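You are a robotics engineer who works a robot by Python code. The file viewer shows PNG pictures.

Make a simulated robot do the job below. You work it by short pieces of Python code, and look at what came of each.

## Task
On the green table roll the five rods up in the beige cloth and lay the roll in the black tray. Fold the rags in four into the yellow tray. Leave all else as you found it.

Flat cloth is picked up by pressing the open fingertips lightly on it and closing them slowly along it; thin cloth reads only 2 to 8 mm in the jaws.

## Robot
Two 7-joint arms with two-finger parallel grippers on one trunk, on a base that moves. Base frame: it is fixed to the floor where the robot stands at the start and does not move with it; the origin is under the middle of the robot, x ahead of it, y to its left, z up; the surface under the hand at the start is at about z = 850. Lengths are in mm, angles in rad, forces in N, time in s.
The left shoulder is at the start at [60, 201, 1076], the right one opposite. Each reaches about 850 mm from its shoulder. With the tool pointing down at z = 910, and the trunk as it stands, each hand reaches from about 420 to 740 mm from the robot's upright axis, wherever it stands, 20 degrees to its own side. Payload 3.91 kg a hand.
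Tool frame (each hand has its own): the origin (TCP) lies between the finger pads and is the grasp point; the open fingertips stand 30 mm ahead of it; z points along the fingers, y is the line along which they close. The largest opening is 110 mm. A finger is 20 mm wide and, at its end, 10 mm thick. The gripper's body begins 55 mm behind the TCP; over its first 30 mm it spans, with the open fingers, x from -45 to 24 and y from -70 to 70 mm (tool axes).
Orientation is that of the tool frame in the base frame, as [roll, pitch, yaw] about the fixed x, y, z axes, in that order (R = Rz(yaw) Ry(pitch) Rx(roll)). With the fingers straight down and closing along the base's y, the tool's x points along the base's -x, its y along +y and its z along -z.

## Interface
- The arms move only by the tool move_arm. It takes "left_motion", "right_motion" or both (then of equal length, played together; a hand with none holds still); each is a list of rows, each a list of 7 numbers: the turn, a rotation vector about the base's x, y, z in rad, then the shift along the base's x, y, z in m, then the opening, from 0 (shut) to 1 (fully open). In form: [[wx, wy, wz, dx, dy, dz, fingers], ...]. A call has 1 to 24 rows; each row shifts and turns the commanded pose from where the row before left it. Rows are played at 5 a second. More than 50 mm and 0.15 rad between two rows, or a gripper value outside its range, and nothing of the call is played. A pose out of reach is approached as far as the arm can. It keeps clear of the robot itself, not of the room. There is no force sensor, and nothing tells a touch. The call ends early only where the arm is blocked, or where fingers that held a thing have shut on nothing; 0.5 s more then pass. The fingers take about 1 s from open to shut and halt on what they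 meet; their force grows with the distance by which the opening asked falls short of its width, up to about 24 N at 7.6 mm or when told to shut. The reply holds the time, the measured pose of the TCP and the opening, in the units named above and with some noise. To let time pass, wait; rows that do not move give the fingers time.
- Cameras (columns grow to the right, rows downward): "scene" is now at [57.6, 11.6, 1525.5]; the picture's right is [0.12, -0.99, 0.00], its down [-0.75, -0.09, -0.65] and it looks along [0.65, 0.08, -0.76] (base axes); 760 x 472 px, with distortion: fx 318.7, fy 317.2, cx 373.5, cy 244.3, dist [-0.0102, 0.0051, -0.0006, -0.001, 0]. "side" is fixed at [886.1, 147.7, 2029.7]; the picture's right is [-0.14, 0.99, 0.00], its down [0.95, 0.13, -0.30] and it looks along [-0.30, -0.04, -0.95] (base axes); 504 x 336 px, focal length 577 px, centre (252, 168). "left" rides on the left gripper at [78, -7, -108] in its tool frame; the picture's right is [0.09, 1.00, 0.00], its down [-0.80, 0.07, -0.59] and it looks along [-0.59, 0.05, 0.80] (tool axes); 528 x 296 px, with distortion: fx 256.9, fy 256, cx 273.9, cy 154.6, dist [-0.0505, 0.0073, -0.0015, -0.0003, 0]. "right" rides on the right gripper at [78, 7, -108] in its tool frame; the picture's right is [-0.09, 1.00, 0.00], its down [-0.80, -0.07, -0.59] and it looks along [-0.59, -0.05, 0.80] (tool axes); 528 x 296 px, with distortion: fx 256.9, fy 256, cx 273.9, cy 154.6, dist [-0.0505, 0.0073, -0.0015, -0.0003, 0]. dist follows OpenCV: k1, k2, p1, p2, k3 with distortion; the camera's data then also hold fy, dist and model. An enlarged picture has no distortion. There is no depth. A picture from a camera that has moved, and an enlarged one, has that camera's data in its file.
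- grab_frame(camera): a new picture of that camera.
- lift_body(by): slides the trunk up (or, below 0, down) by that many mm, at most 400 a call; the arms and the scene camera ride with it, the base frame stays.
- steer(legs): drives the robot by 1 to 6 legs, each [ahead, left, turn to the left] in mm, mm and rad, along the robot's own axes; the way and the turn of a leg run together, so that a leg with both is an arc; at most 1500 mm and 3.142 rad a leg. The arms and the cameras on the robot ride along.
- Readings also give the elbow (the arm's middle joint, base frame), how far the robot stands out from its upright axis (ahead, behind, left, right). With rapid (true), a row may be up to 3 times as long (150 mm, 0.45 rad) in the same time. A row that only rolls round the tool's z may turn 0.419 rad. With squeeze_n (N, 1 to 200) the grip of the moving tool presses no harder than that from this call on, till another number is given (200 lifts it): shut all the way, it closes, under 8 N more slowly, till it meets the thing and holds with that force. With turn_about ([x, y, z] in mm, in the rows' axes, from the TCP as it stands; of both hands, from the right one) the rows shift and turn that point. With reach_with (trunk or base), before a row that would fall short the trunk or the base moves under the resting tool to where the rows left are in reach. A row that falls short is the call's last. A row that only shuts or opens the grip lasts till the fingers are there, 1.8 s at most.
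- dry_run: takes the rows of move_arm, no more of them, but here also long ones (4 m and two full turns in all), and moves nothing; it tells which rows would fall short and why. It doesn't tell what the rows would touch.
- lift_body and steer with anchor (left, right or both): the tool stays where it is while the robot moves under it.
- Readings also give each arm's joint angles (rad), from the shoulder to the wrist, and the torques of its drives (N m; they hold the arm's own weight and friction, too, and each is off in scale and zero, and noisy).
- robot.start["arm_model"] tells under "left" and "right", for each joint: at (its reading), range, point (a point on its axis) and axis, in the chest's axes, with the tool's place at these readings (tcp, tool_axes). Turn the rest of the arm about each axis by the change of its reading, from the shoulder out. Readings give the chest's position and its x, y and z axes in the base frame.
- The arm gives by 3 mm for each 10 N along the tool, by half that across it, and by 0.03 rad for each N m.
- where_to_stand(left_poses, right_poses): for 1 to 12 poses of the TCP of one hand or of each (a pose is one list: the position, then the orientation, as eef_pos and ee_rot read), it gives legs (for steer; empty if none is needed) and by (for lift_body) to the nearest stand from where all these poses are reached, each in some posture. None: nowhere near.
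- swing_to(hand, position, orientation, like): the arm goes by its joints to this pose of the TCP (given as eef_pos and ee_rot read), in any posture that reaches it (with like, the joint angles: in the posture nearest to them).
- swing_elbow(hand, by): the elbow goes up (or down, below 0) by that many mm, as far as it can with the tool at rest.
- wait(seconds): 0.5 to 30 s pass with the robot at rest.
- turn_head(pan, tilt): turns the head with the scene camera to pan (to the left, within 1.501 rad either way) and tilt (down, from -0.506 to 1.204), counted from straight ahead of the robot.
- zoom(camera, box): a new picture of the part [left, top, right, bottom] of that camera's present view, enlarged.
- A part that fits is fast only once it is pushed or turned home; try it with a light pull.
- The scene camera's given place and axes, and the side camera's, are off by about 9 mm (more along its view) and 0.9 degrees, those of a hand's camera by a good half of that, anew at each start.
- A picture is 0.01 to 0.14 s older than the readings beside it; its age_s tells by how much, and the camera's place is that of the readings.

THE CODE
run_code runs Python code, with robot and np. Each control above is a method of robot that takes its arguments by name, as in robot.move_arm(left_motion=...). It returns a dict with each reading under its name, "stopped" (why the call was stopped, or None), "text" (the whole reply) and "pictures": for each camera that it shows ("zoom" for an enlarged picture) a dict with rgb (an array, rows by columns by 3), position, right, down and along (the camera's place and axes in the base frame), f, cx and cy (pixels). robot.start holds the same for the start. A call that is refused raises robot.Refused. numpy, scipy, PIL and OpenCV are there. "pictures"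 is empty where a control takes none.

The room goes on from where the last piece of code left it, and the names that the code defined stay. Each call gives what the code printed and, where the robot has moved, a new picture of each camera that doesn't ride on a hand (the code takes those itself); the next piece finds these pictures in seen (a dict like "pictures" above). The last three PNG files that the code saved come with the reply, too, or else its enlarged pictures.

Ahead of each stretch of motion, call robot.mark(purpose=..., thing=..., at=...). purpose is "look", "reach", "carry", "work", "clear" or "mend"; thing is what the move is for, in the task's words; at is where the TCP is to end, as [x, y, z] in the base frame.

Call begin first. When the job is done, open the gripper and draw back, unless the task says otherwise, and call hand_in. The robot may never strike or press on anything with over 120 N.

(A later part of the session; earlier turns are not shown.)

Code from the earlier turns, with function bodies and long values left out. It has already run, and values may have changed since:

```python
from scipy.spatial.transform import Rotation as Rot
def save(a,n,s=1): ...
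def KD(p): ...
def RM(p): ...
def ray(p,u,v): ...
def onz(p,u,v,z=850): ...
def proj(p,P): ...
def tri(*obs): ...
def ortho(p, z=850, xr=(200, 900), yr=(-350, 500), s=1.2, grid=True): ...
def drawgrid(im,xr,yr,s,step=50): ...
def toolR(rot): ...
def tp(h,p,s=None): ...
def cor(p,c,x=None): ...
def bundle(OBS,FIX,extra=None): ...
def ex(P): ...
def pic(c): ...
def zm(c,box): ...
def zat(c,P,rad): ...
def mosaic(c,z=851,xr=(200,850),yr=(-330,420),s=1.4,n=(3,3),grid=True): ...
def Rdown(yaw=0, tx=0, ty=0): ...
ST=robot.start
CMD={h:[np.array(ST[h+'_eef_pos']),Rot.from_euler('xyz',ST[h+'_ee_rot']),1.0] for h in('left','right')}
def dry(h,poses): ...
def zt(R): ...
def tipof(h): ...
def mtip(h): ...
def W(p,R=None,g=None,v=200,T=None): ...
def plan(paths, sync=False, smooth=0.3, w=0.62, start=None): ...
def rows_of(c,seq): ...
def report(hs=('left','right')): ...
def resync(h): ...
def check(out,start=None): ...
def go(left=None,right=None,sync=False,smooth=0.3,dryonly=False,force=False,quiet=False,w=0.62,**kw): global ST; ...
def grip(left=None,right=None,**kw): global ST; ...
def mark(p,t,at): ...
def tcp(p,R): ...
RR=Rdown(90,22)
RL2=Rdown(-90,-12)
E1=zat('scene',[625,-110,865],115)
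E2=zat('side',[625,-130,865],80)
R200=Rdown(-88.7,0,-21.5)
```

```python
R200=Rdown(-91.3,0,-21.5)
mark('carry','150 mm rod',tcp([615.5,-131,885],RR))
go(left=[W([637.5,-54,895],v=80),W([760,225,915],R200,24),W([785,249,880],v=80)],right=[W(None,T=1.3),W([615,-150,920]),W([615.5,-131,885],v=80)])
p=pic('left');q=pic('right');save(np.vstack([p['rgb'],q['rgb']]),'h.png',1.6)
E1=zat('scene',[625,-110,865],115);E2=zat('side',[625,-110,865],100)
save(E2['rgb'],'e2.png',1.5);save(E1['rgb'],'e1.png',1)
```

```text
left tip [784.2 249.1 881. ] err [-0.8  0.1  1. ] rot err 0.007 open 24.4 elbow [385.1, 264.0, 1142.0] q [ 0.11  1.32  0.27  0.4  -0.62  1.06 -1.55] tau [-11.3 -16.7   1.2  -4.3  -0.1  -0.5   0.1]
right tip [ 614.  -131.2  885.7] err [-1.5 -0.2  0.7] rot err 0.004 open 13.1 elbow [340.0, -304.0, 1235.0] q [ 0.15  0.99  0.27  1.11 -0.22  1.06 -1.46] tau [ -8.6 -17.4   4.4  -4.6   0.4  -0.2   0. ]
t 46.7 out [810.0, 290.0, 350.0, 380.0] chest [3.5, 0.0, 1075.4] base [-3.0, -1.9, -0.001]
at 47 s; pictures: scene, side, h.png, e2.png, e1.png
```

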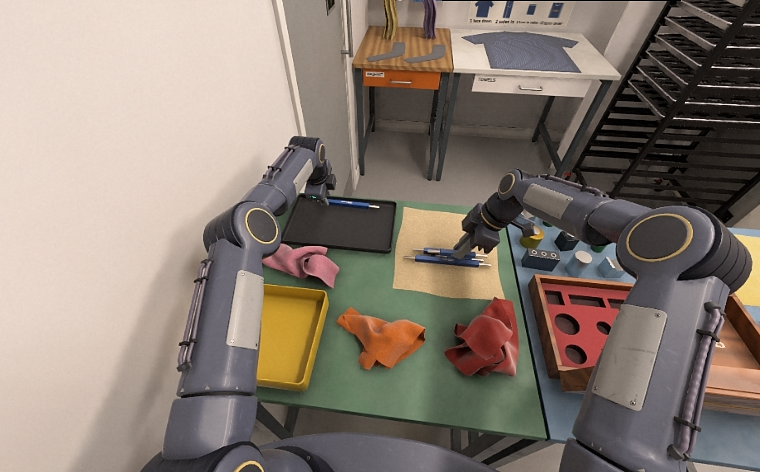

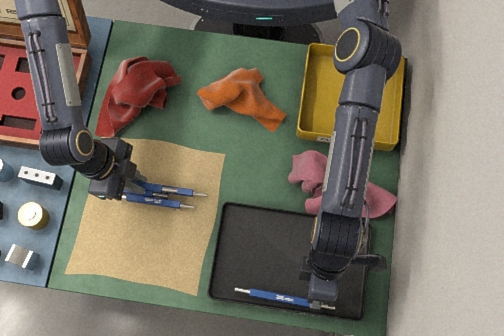

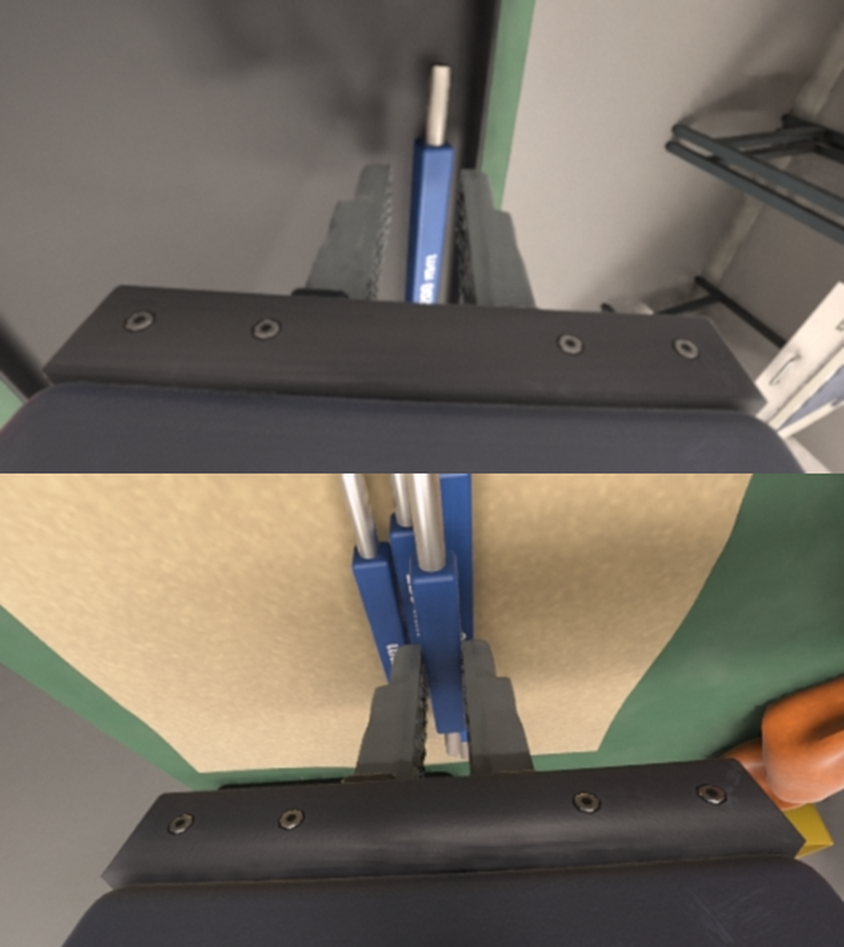

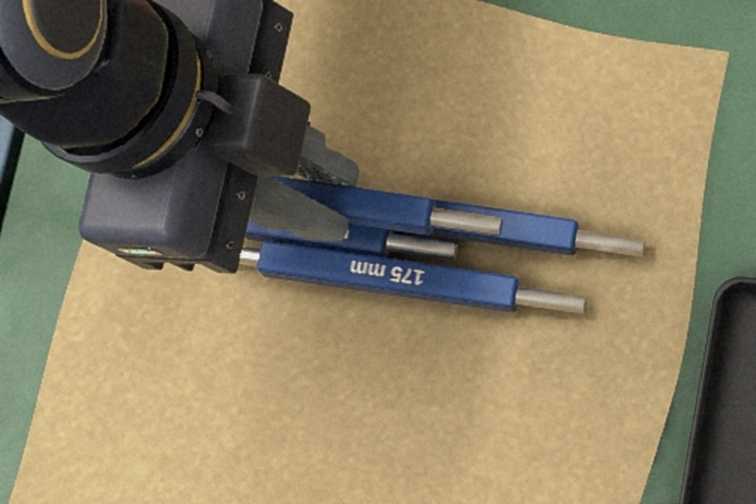

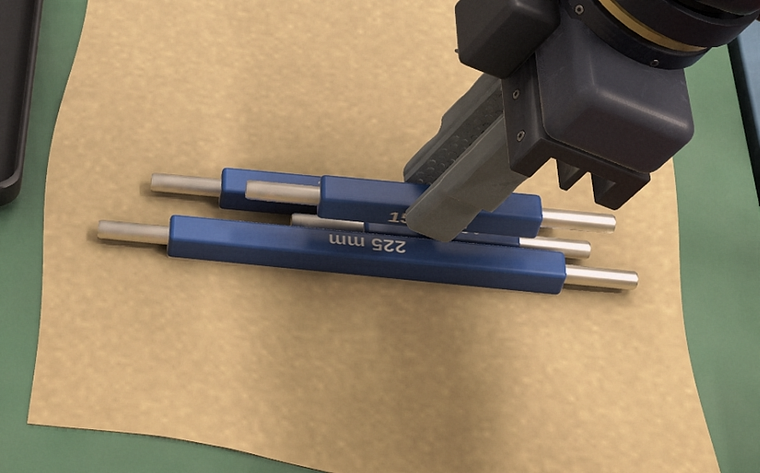

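```python
print(tri((E1,246,189),(E2,501/1.5,225/1.5)))
zl=zm('left',[210,30,330,190]);save(zl['rgb'],'h.png',2)
Rm=Rot.from_euler('xyz',ST['left_ee_rot'])
print(proj(zl,[mtip('left')+Rm.apply([9,s*12.2,0]) for s in(-1,1)])*2)
print(proj(zl,[[793.6+s*7,262,869] for s in(-1,1)])*2)
```

```text
(array([613.104, -56.112, 886.461]), [0.6880227625243698, 0.6880227625243964])
[[450.022 272.136]
 [603.135 284.141]]
[[515.086 223.939]
 [591.893 216.456]]
at 47 s; pictures: h.png
```

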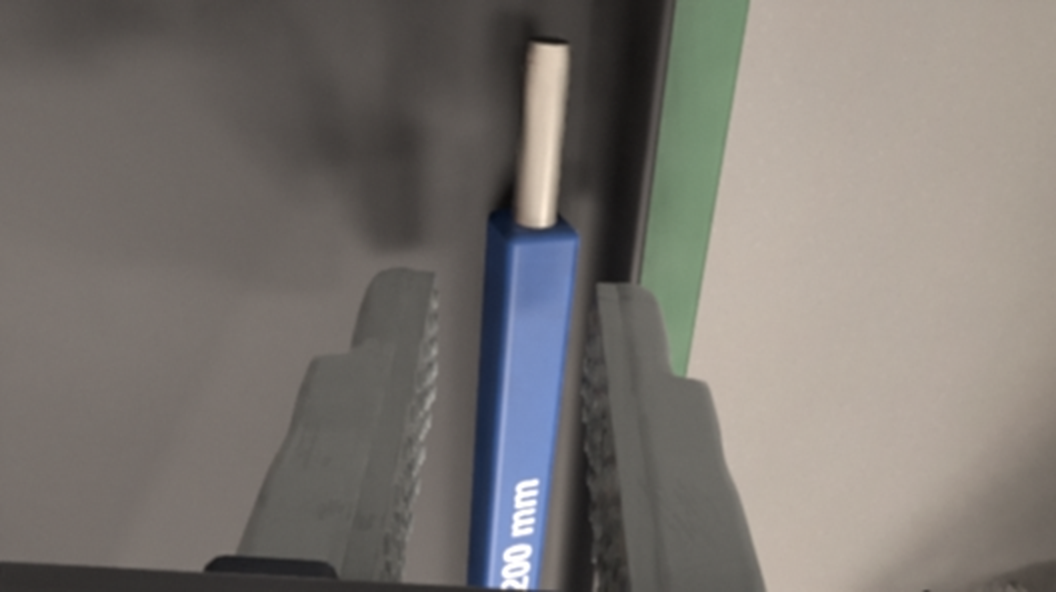

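```python
mark('carry','150 mm rod',tcp([617,-137,870.6],RR))
go(left=[W([790,247,872],g=20.5,v=50),W([794.7,247,861],v=25)],right=[W([617,-137,877],v=40),W([617,-137,870.6],v=20)],smooth=0.2)
zl=zm('left',[210,30,330,190]);save(zl['rgb'],'h.png',2)
```

```text
left tip [793.5 246.2 861.9] err [-1.2 -0.8  0.9] rot err 0.004 open 20.2 elbow [393.0, 246.0, 1109.0] q [ 0.09  1.43  0.27  0.22 -0.61  1.11 -1.6 ] tau [-10.7 -16.9   0.6  -4.7  -0.2  -0.5   0. ]
right tip [ 615.6 -137.4  872.3] err [-1.4 -0.4  1.7] rot err 0.006 open 13.1 elbow [343.0, -307.0, 1227.0] q [ 0.17  1.02  0.27  1.1  -0.22  1.05 -1.48] tau [ -7.6 -16.9   3.9  -4.1   0.3   0.   -0. ]
t 48.9 out [820.0, 290.0, 350.0, 380.0] chest [3.5, 0.0, 1075.4] base [-3.0, -1.9, -0.001]
at 49 s; pictures: scene, side, h.png
```

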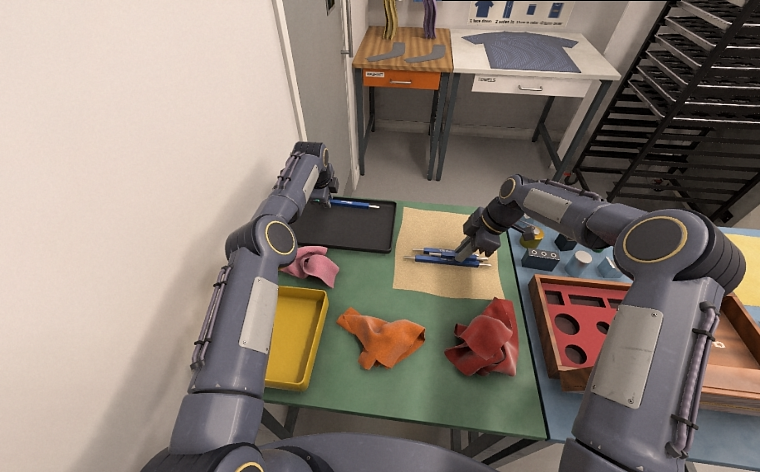

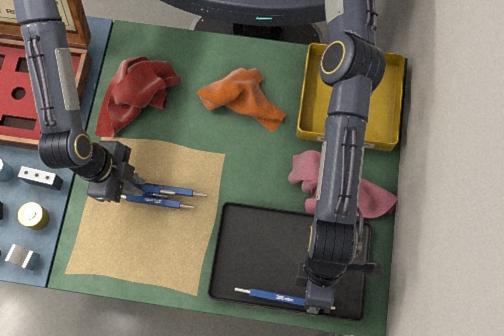

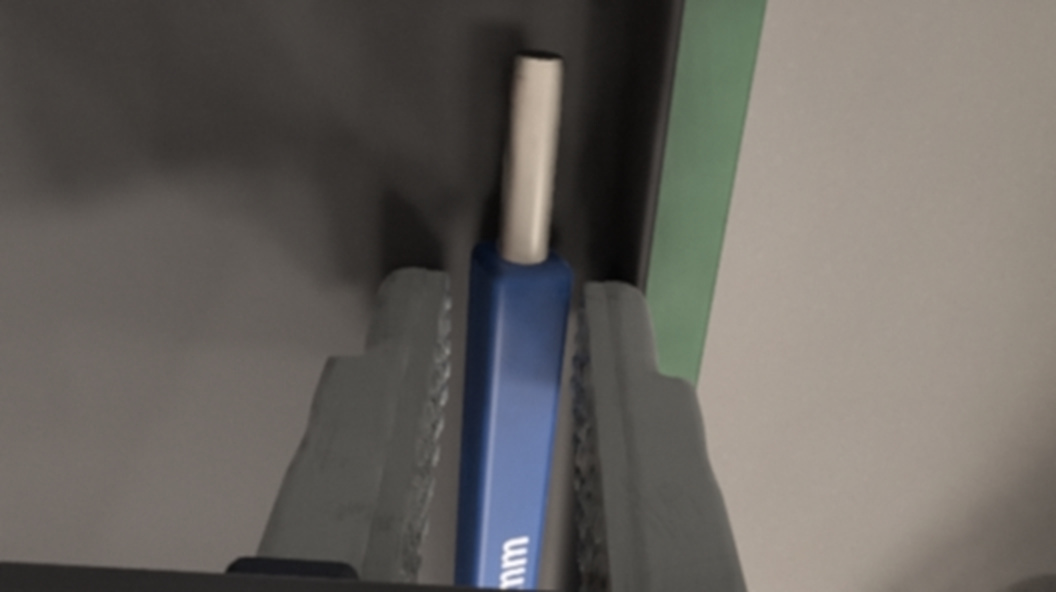

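```python
go(left=[W([794.7,247,860.2],T=0.2)],smooth=0.01,quiet=True)
grip(left=0,right=22)
zl=zm('left',[210,30,330,190]);save(zl['rgb'],'h.png',2)
```

```text
open 14.5 22.3 None
at 50 s; pictures: scene, side, h.png
```

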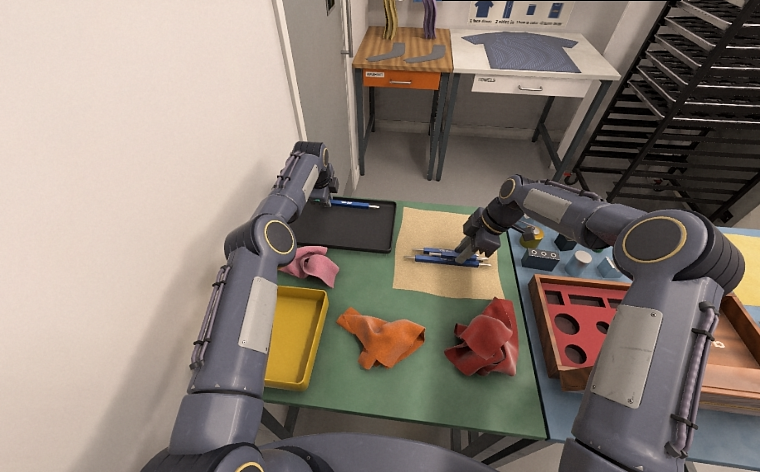

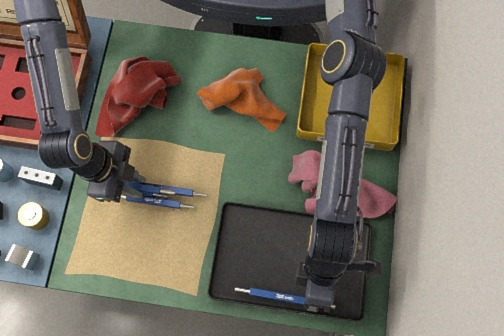

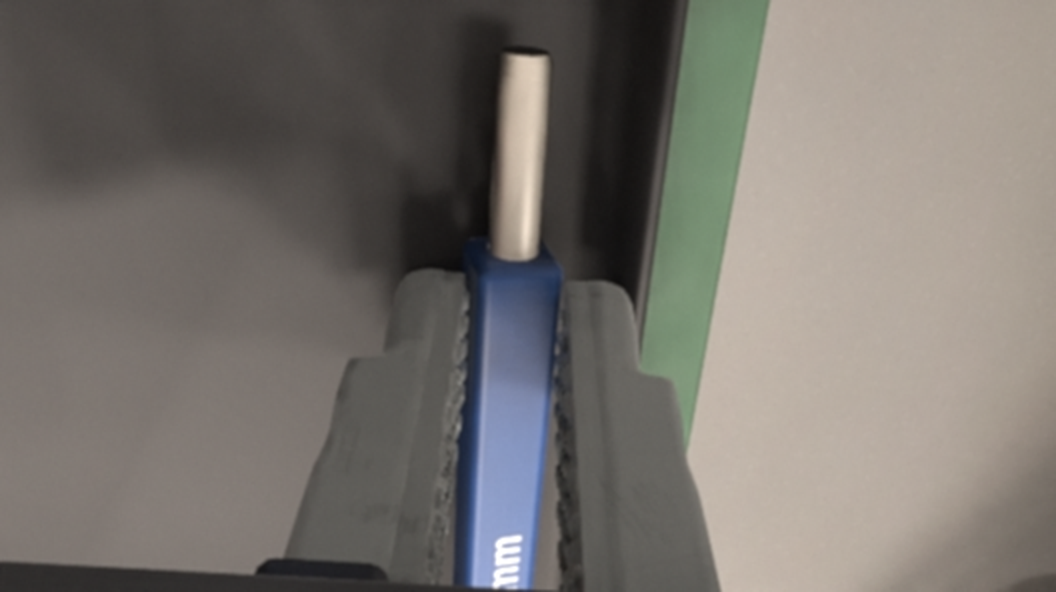

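```python
mark('carry','200 mm rod',tcp([735,190,895],R200))
go(left=[W([790,247,872],v=30),W([770,235,890],v=80),W([735,190,895],v=120)],right=[W([617,-152,910],v=80),W([545,-230,935],Rdown(90,10),36)],smooth=0.3)
zl=zm('left',[210,30,330,190]);save(zl['rgb'],'h.png',2)
E1=zat('scene',[625,-110,865],115);E2=zat('side',[625,-110,865],100)
save(E2['rgb'],'e2.png',1.5);save(E1['rgb'],'e1.png',1)
```

```text
left tip [733.9 189.3 895.9] err [-1.1 -0.7  0.9] rot err 0.004 open 13.3 elbow [360.0, 264.0, 1218.0] q [ 0.04  1.09  0.19  0.89 -0.67  0.88 -1.28] tau [-10.6 -15.2   2.6  -4.8   0.   -0.4   0. ]
right tip [ 543.7 -230.4  936.1] err [-1.3 -0.4  1.1] rot err 0.004 open 36.3 elbow [267.0, -330.0, 1310.0] q [ 0.19  0.68  0.19  1.42 -0.33  1.07 -1.45] tau [ -6.7 -14.7   3.8  -4.7   0.2  -0.1   0. ]
t 53.2 out [760.0, 290.0, 340.0, 400.0] chest [3.1, -0.2, 1075.4] base [-3.0, -1.9, -0.001]
at 53 s; pictures: scene, side, h.png, e2.png, e1.png
```

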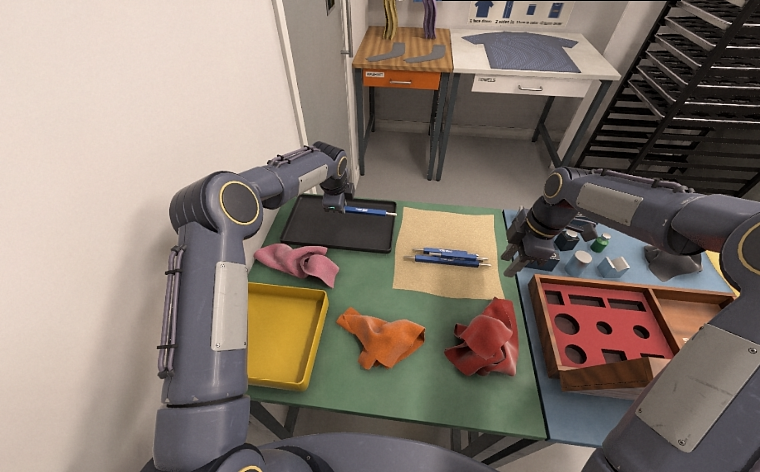

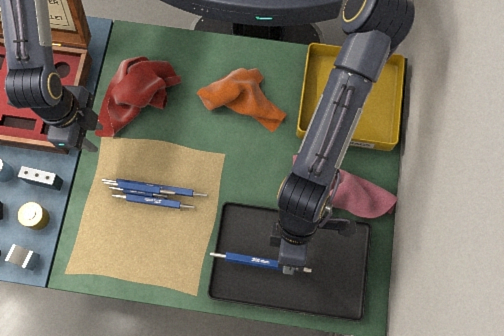

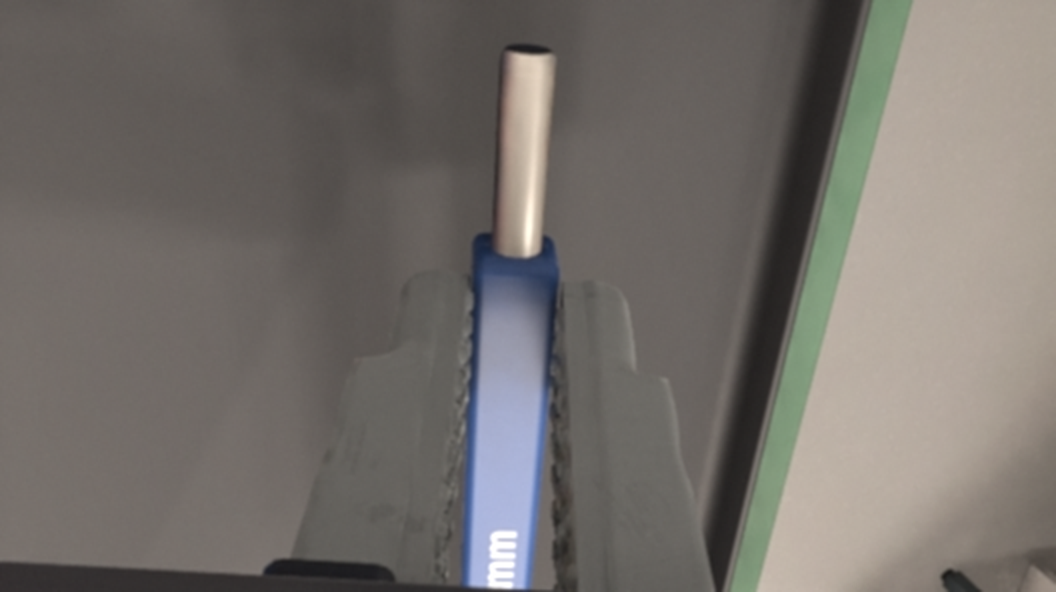

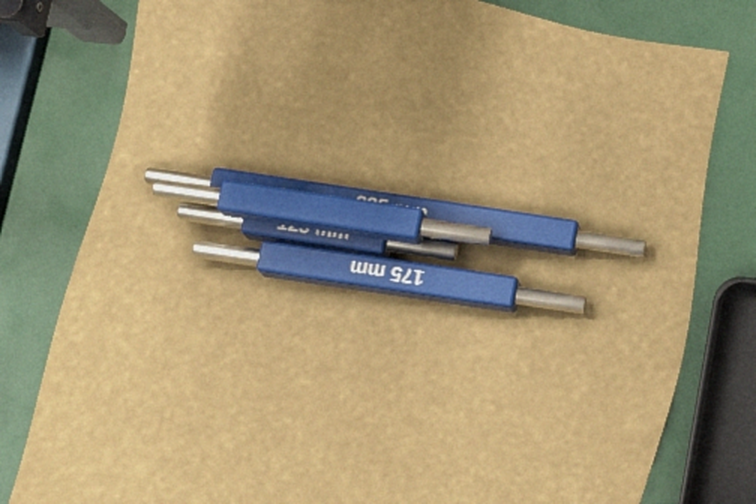

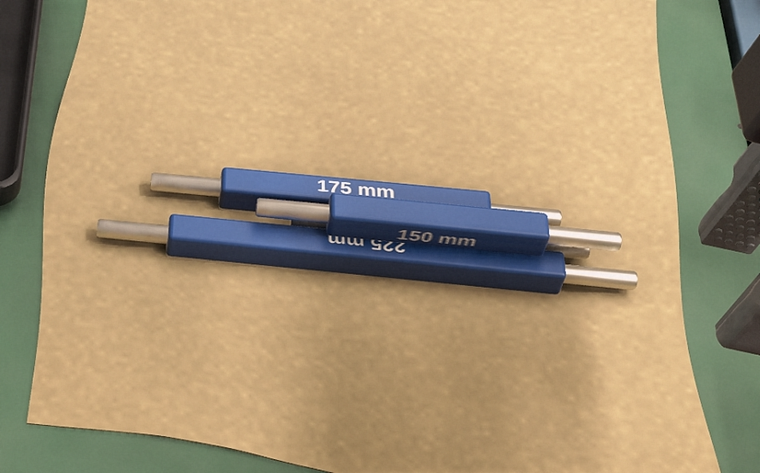

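```python
RL3=Rdown(-90)
mark('carry','200 mm rod',tcp([632,-47,890],RL3))
go(left=[W([636,-35,915],RL3),W([632,-47,892],v=80)])
E1=zat('scene',[625,-110,875],115);E2=zat('side',[625,-110,875],100)
save(E2['rgb'],'e2.png',1.5);save(E1['rgb'],'e1.png',1)
```

```text
left tip [630.4 -49.  892.9] err [-1.6 -2.   0.9] rot err 0.004 open 13.3 elbow [368.0, 117.0, 1185.0] q [-0.36  1.35  0.21  0.58 -0.53  1.4  -1.  ] tau [-10.1 -16.6   1.8  -4.5   0.1  -0.1   0. ]
t 55.6 out [690.0, 290.0, 290.0, 400.0] chest [3.0, -1.0, 1075.4] base [-3.0, -1.9, -0.001]
at 56 s; pictures: scene, side, e2.png, e1.png
```

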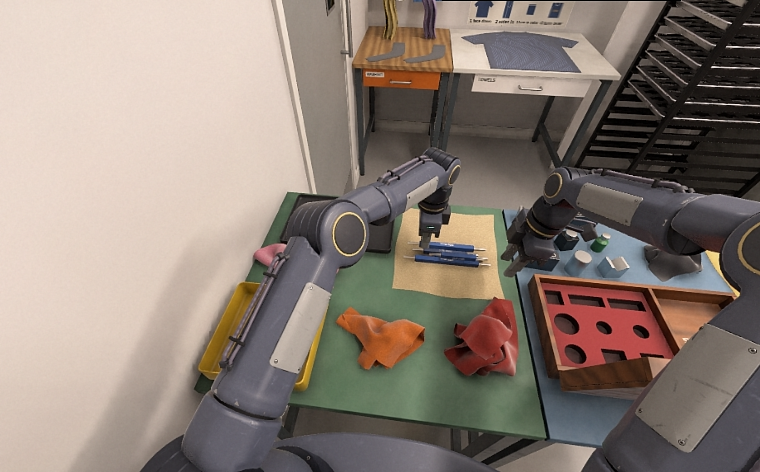

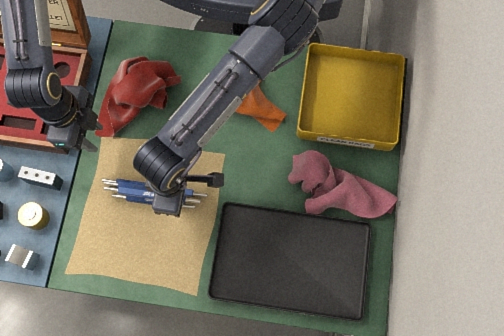

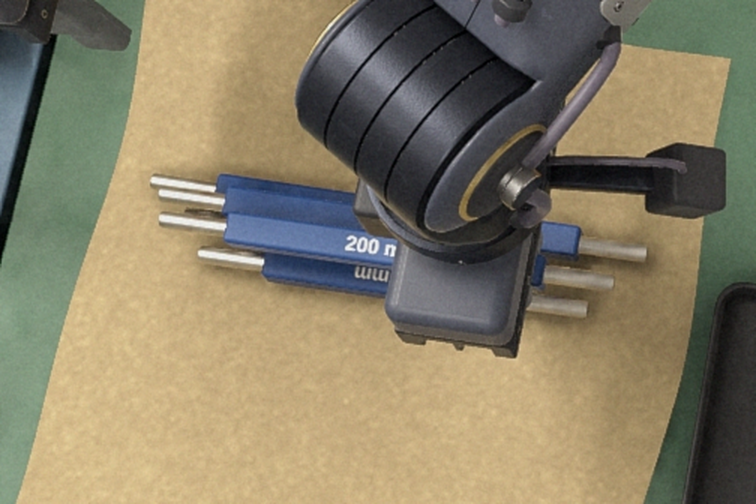

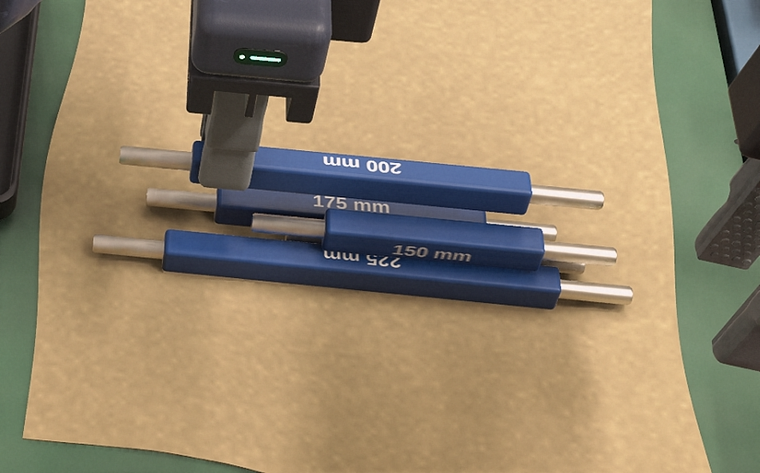

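```python
for n,a,b in [('200R',(603,200),(160,219)),('200L',(120,154),(613,283)),('150R',(616,256),(160,193))]:
    X,e=tri((E1,*a),(E2,b[0]/1.5,b[1]/1.5));print(n,X.round(1),np.round(e,1))
print(onz(E1,253,223,872))
```

```text
200R [ 631.7 -204.6  888.9] [1. 1.]
200L [630.   -4.4 891.5] [0.7 0.7]
150R [ 616.3 -212.6  872.1] [0.9 0.9]
[615.376 -62.047 872.   ]
at 56 s; pictures: none, as the robot has not moved
```

```python
mark('carry','200 mm rod',tcp([631.6,-47,873.2],RL3))
go(left=[W([631.6,-47,873.2],v=30)],smooth=0.2)
grip(left=20)
R0=Rdown(0)
for yl,yr in[(-20,-180),(-35,-180),(-45,-180),(-60,-180)]:
    go(left=[W([631,-45,915],v=80),W([516,yl,890],R0,40),W([516,yl,851]),W([590,yl,930]),W([650,yl,880])],right=[W(None,T=.5),W([516,yr,890],R0,40),W([516,yr,851]),W([590,yr,930]),W([650,yr,880])],sync=True,dryonly=True)
```

```text
left tip [630.7 -48.5 874.7] err [-0.9 -1.5  1.5] rot err 0.004 open 13.3 elbow [371.0, 118.0, 1178.0] q [-0.35  1.37  0.21  0.6  -0.53  1.35 -1.  ] tau [-10.6 -16.1   1.6  -4.2   0.1   0.    0.1]
t 56.9 out [690.0, 290.0, 290.0, 400.0] chest [3.0, -0.9, 1075.4] base [-3.0, -1.9, -0.001]
open 20.5 36.3 None
23 rows; every row is in reach
23 rows; every row is in reach
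23 rows; every row is in reach
23 rows; every row is in reach
at 58 s; pictures: scene, side
```

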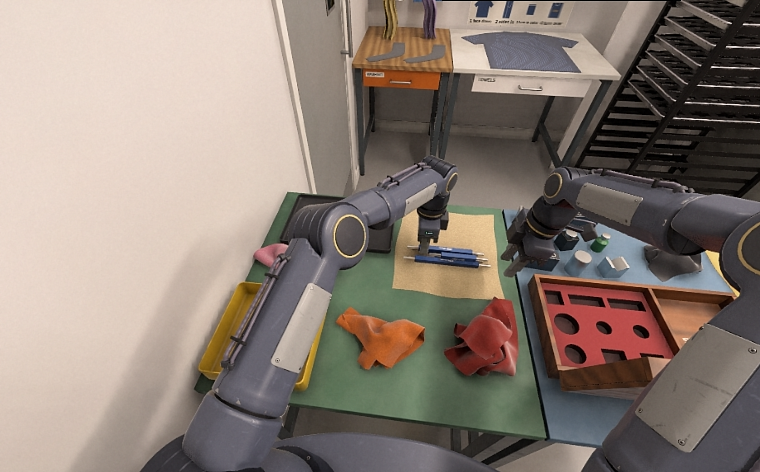

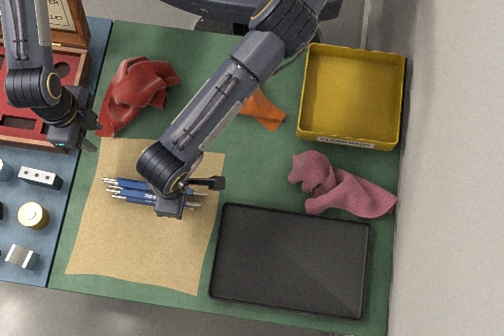

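```python
mark('reach','beige cloth',tcp([518,-20,868],R0))
go(left=[W([631,-45,915],v=80),W([525,-18,895],R0,40),W([519,-18,868],v=80)],right=[W(None,T=.5),W([518,-178,895],R0,40),W([516,-178,868],v=80)],sync=True)
p=pic('left');q=pic('right');save(np.vstack([p['rgb'],q['rgb']]),'h.png',1.6)
E1=zat('scene',[560,-110,865],150);save(E1['rgb'],'e1.png',1)
tauL=np.array(ST['left_joint torques']);tauR=np.array(ST['right_joint torques'])
```

```text
left tip [517.8 -18.6 869. ] err [-1.2 -0.6  1. ] rot err 0.002 open 40.5 elbow [315.0, 137.0, 1288.0] q [-0.48  1.02 -0.06  1.36 -0.32  0.95  0.66] tau [ -7.6 -13.1   1.2  -3.9  -0.1  -0.1  -0. ]
right tip [ 514.4 -178.9  869.2] err [-1.6 -0.9  1.2] rot err 0.006 open 40.2 elbow [291.0, -226.0, 1321.0] q [-0.26  0.78 -0.28  1.6  -0.22  0.81  0.22] tau [ -6.8 -14.    2.   -4.2   0.   -0.   -0. ]
t 62.2 out [570.0, 290.0, 300.0, 290.0] chest [2.7, -0.6, 1075.5] base [-3.0, -1.9, -0.001]
at 62 s; pictures: scene, side, h.png, e1.png
```

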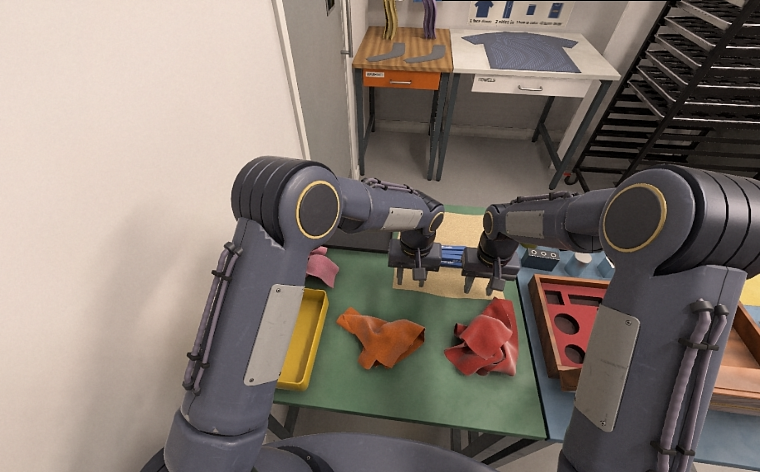

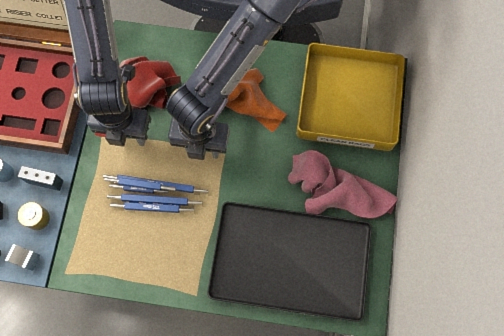

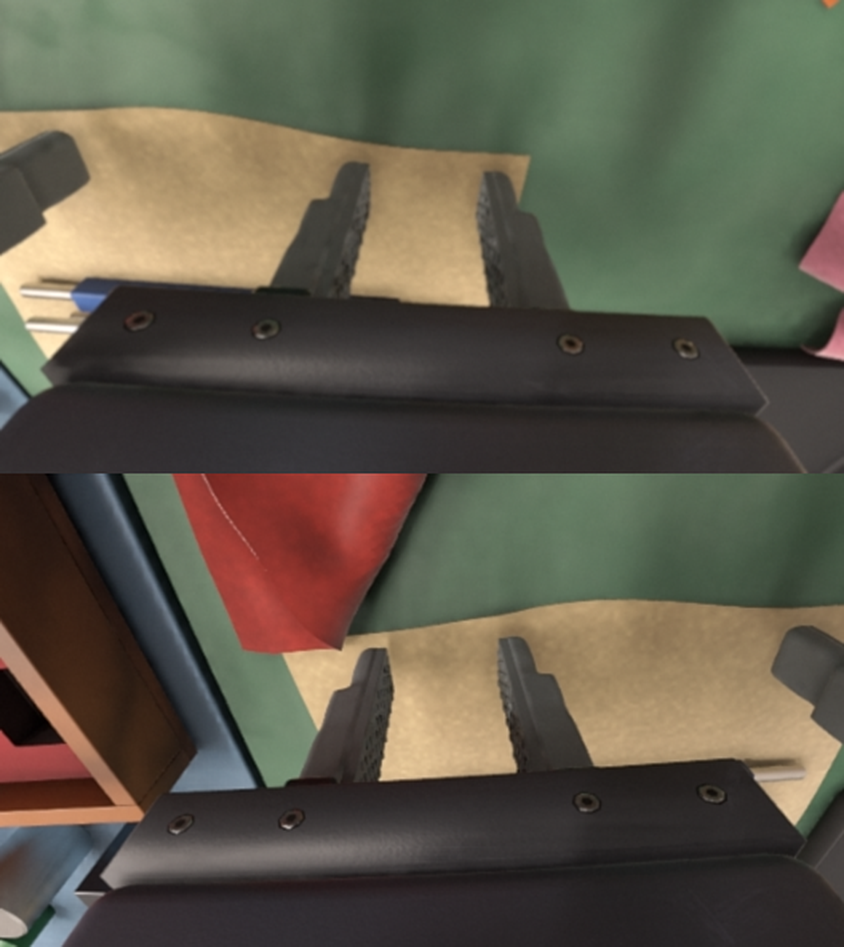

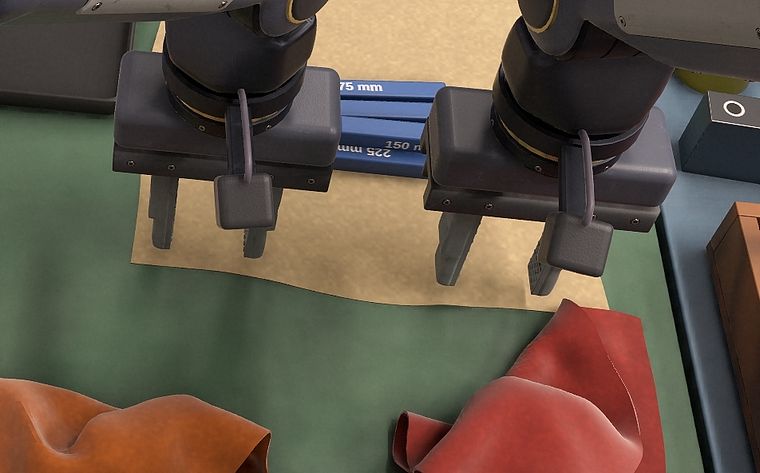

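```python
E2=zat('side',[625,-110,865],110);save(E2['rgb'],'e2.png',1.8)
save(ortho(E2,865,(560,720),(-260,40),3.2),'o.png')
```

```text
at 62 s; pictures: e2.png, o.png
```

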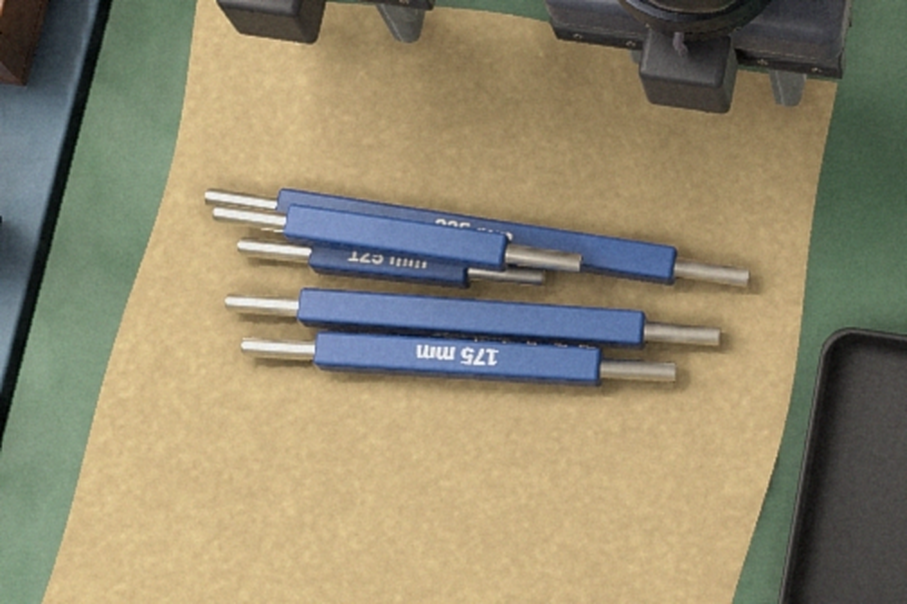

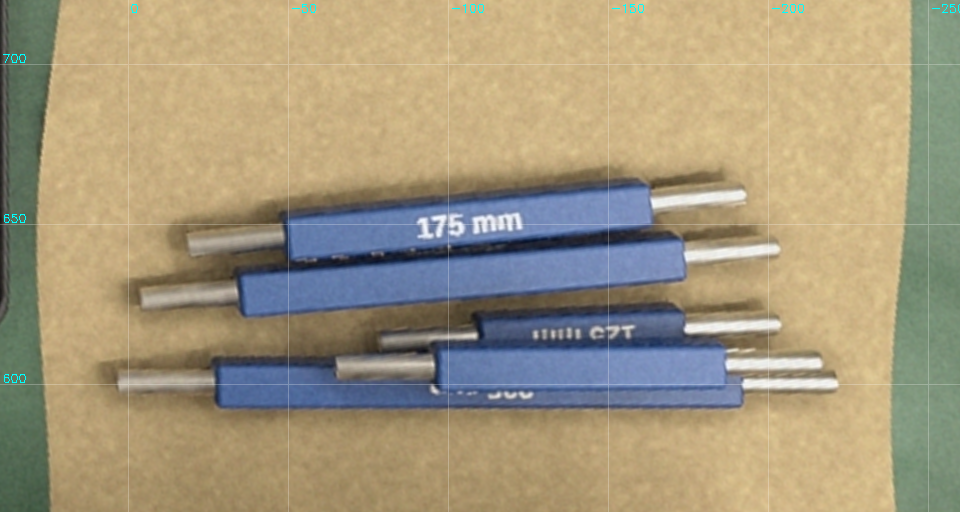

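```python
mark('reach','beige cloth',tcp([516,-178,849.3],R0))
go(right=[W([516,-178,855],v=50),W([516,-178,849.3],v=15)],smooth=0.1)
print(np.array(ST['right_joint torques'])-tauR)
go(right=[W(None,g=0,T=1.8)],smooth=0.01)
grip(right=0)
q=zm('right',[150,40,400,190]);save(q['rgb'],'h.png',1.6)
E1=zat('scene',[560,-110,865],150);save(E1['rgb'],'e1.png',1)
```

```text
right tip [ 514.5 -178.8  851.6] err [-1.5 -0.8  2.3] rot err 0.006 open 40.2 elbow [300.0, -224.0, 1313.0] q [-0.25  0.82 -0.28  1.6  -0.22  0.76  0.22] tau [ -6.3 -11.9   1.8  -3.3   0.1  -0.1   0. ]
t 63.2 out [570.0, 290.0, 300.0, 290.0] chest [2.5, -0.5, 1075.6] base [-3.0, -1.9, -0.001]
[ 0.42  2.08 -0.26  0.95  0.05 -0.01  0.06]
right tip [ 514.5 -179.3  851.6] err [-1.5 -1.3  2.3] rot err 0.004 open 2.1 elbow [300.0, -225.0, 1312.0] q [-0.24  0.82 -0.27  1.6  -0.22  0.77  0.21] tau [ -6.3 -12.9   1.6  -3.5  -0.    0.1  -0. ]
t 67.8 out [570.0, 290.0, 300.0, 290.0] chest [2.6, -0.4, 1075.5] base [-3.0, -1.9, -0.001]
open 40.5 2.1 None
at 68 s; pictures: scene, side, h.png, e1.png
```

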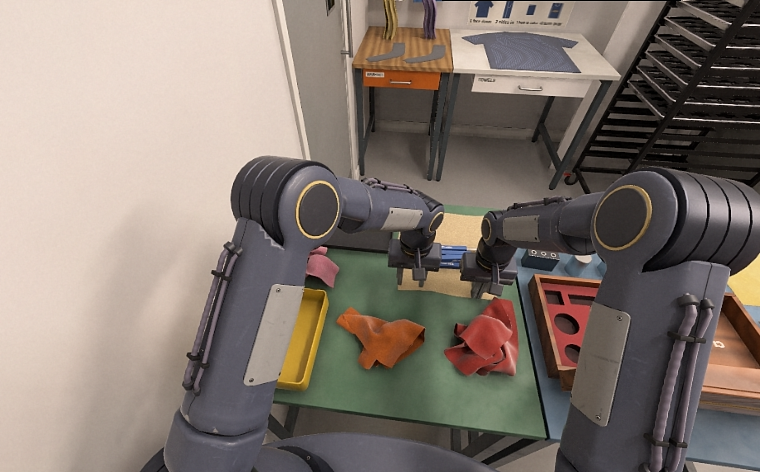

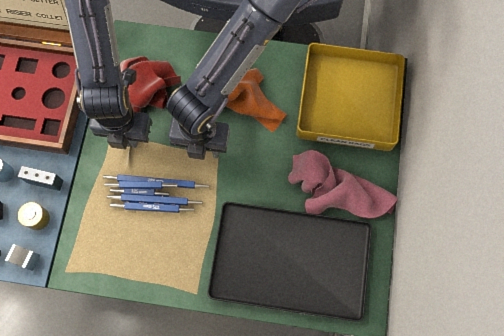

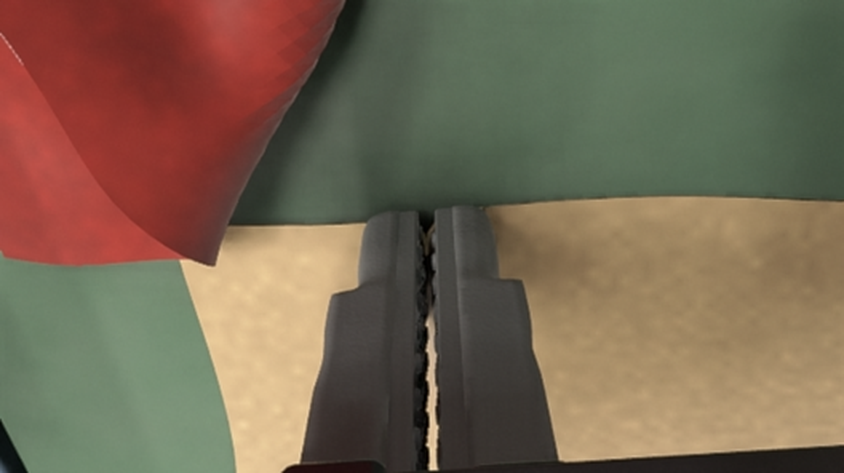

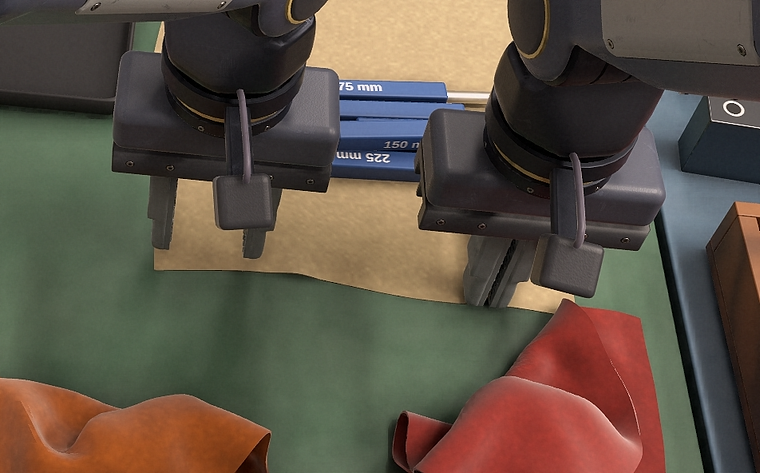

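```python
E2=zat('side',[650,-110,865],170)
save(ortho(E2,858,(470,830),(-290,60),2.7),'o.png')
```

```text
at 68 s; pictures: o.png
```

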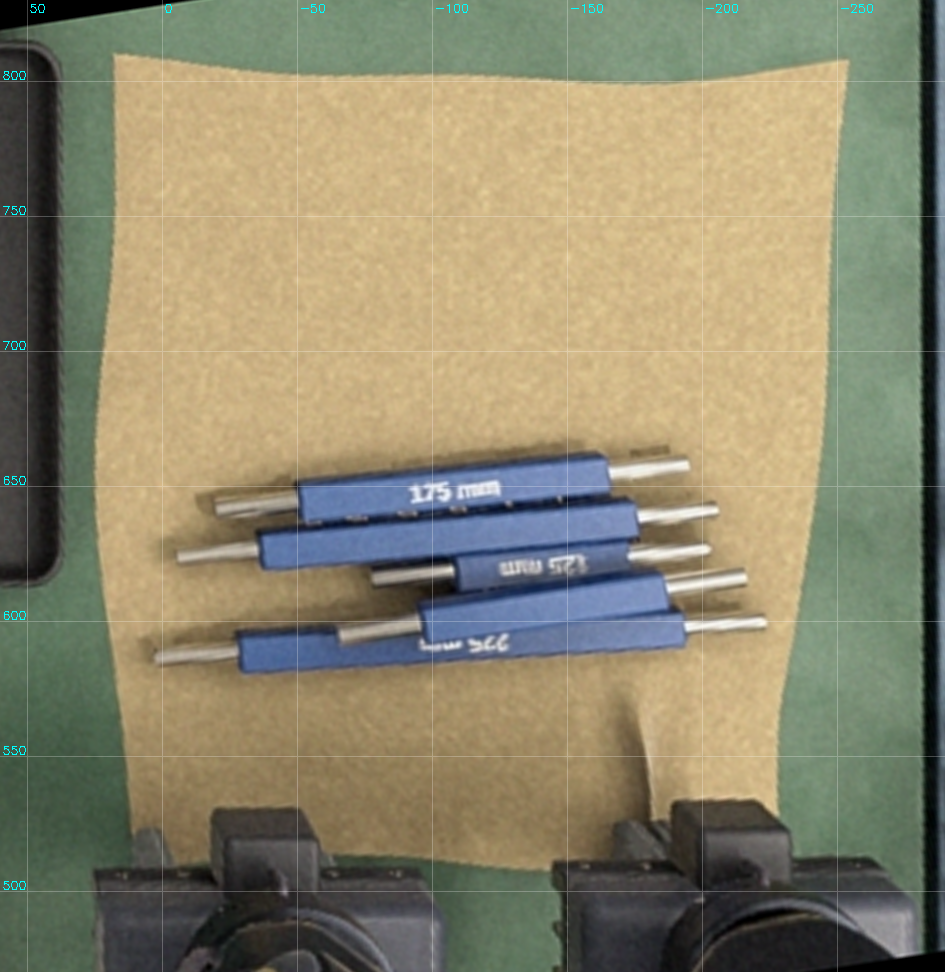

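```python
mark('reach','beige cloth',tcp([521,-36,849.3],R0))
go(left=[W([521,-21,856],g=30,v=40),W([521,-21,849.3],v=15)],smooth=0.1)
print(np.array(ST['left_joint torques'])-tauL)
def pinch(moves,T=1.4):
    # moves: hand -> shift of the hand (mm) while the jaws close
    global ST
    a={};n=max(2,int(min([T/0.2]+[CMD[h][2]*110/3.5 for h in moves])))
    for h,d in moves.items():
        g0=CMD[h][2];d=np.array(d,float)
        rows=[[0,0,0]+list(d/n/1000)+[float(g0*(1-(i+1)/n))] for i in range(n)]
        rows=[[float(x) for x in r] for r in rows]+[[0,0,0,0,0,0,0]]
        a[h+'_motion']=rows;CMD[h][0]=CMD[h][0]+d;CMD[h][2]=0
    ST=robot.move_arm(**a);print('open',ST['left_opening'],ST['right_opening'],ST['stopped'])
pinch({'left':[0,-14,0]})
q=zm('left',[150,40,400,190]);save(q['rgb'],'h.png',1.6)
E2=zat('side',[650,-110,865],170)
save(ortho(E2,858,(470,830),(-290,60),2.7),'o.png')
```

```text
left tip [519.9 -21.6 851.3] err [-1.1 -0.6  2. ] rot err 0.005 open 30.4 elbow [321.0, 130.0, 1278.0] q [-0.48  1.06 -0.07  1.35 -0.33  0.91  0.67] tau [ -6.9 -12.1   1.3  -3.6  -0.1  -0.2   0. ]
t 69.3 out [580.0, 290.0, 300.0, 290.0] chest [2.6, -0.5, 1075.5] base [-3.0, -1.9, -0.001]
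[ 0.73  0.99  0.07  0.24  0.02 -0.13  0.01]
open 0.0 2.1 None
at 71 s; pictures: scene, side, h.png, o.png
```

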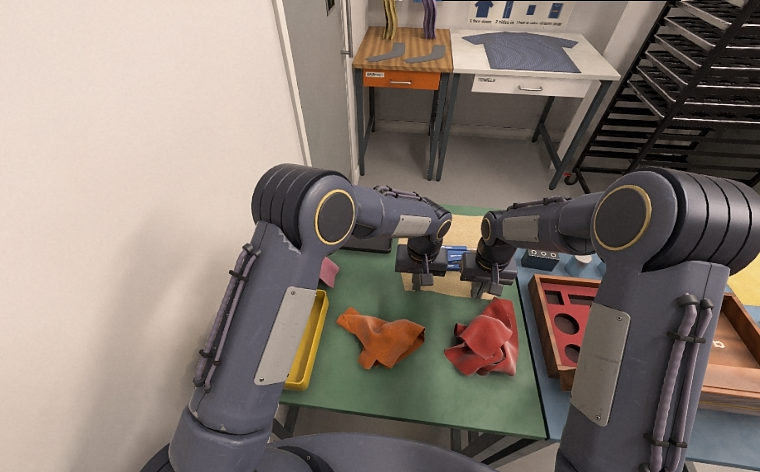

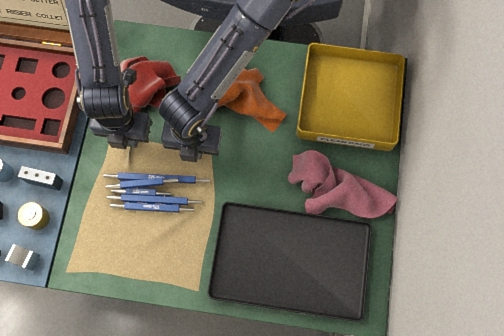

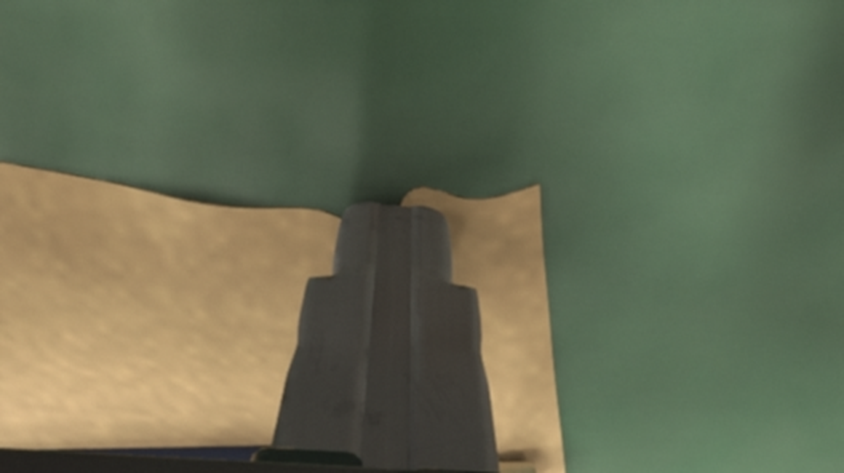

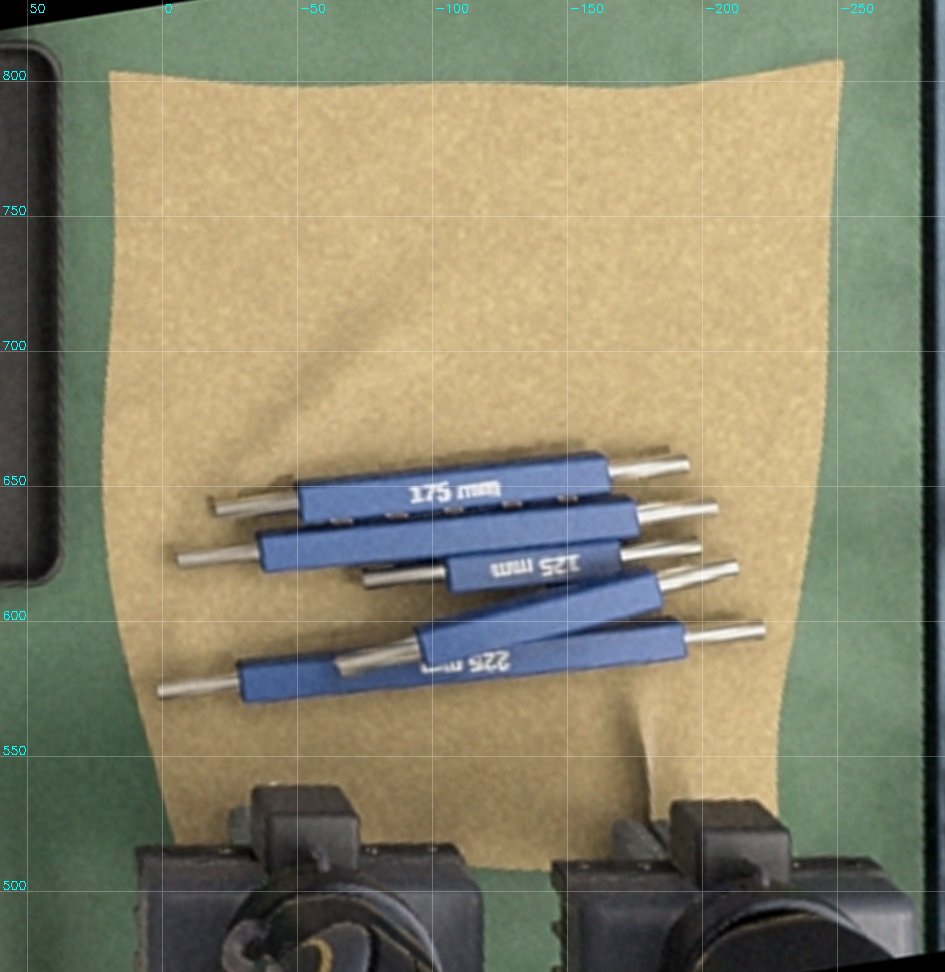

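```python
mark('mend','beige cloth',tcp([521,-30,868],R0))
go(left=[W([521,-35,858],v=40),W([521,-30,868],g=44,v=25)],smooth=0.1)
q=zm('left',[150,40,400,190]);save(q['rgb'],'h.png',1.6)
save(ortho(q,851.5,(470,580),(-110,40),6),'o2.png')
E2=zat('side',[650,-110,865],170)
save(ortho(E2,858,(470,830),(-290,60),2.7),'o.png')
```

```text
left tip [519.9 -30.6 869.3] err [-1.1 -0.6  1.3] rot err 0.004 open 44.4 elbow [316.0, 129.0, 1284.0] q [-0.5   1.04 -0.06  1.32 -0.32  0.96  0.67] tau [ -7.9 -13.3   1.4  -3.8  -0.   -0.1   0. ]
t 72.3 out [580.0, 290.0, 300.0, 290.0] chest [2.6, -0.5, 1075.5] base [-3.0, -1.9, -0.001]
at 72 s; pictures: scene, side, h.png, o2.png, o.png
```

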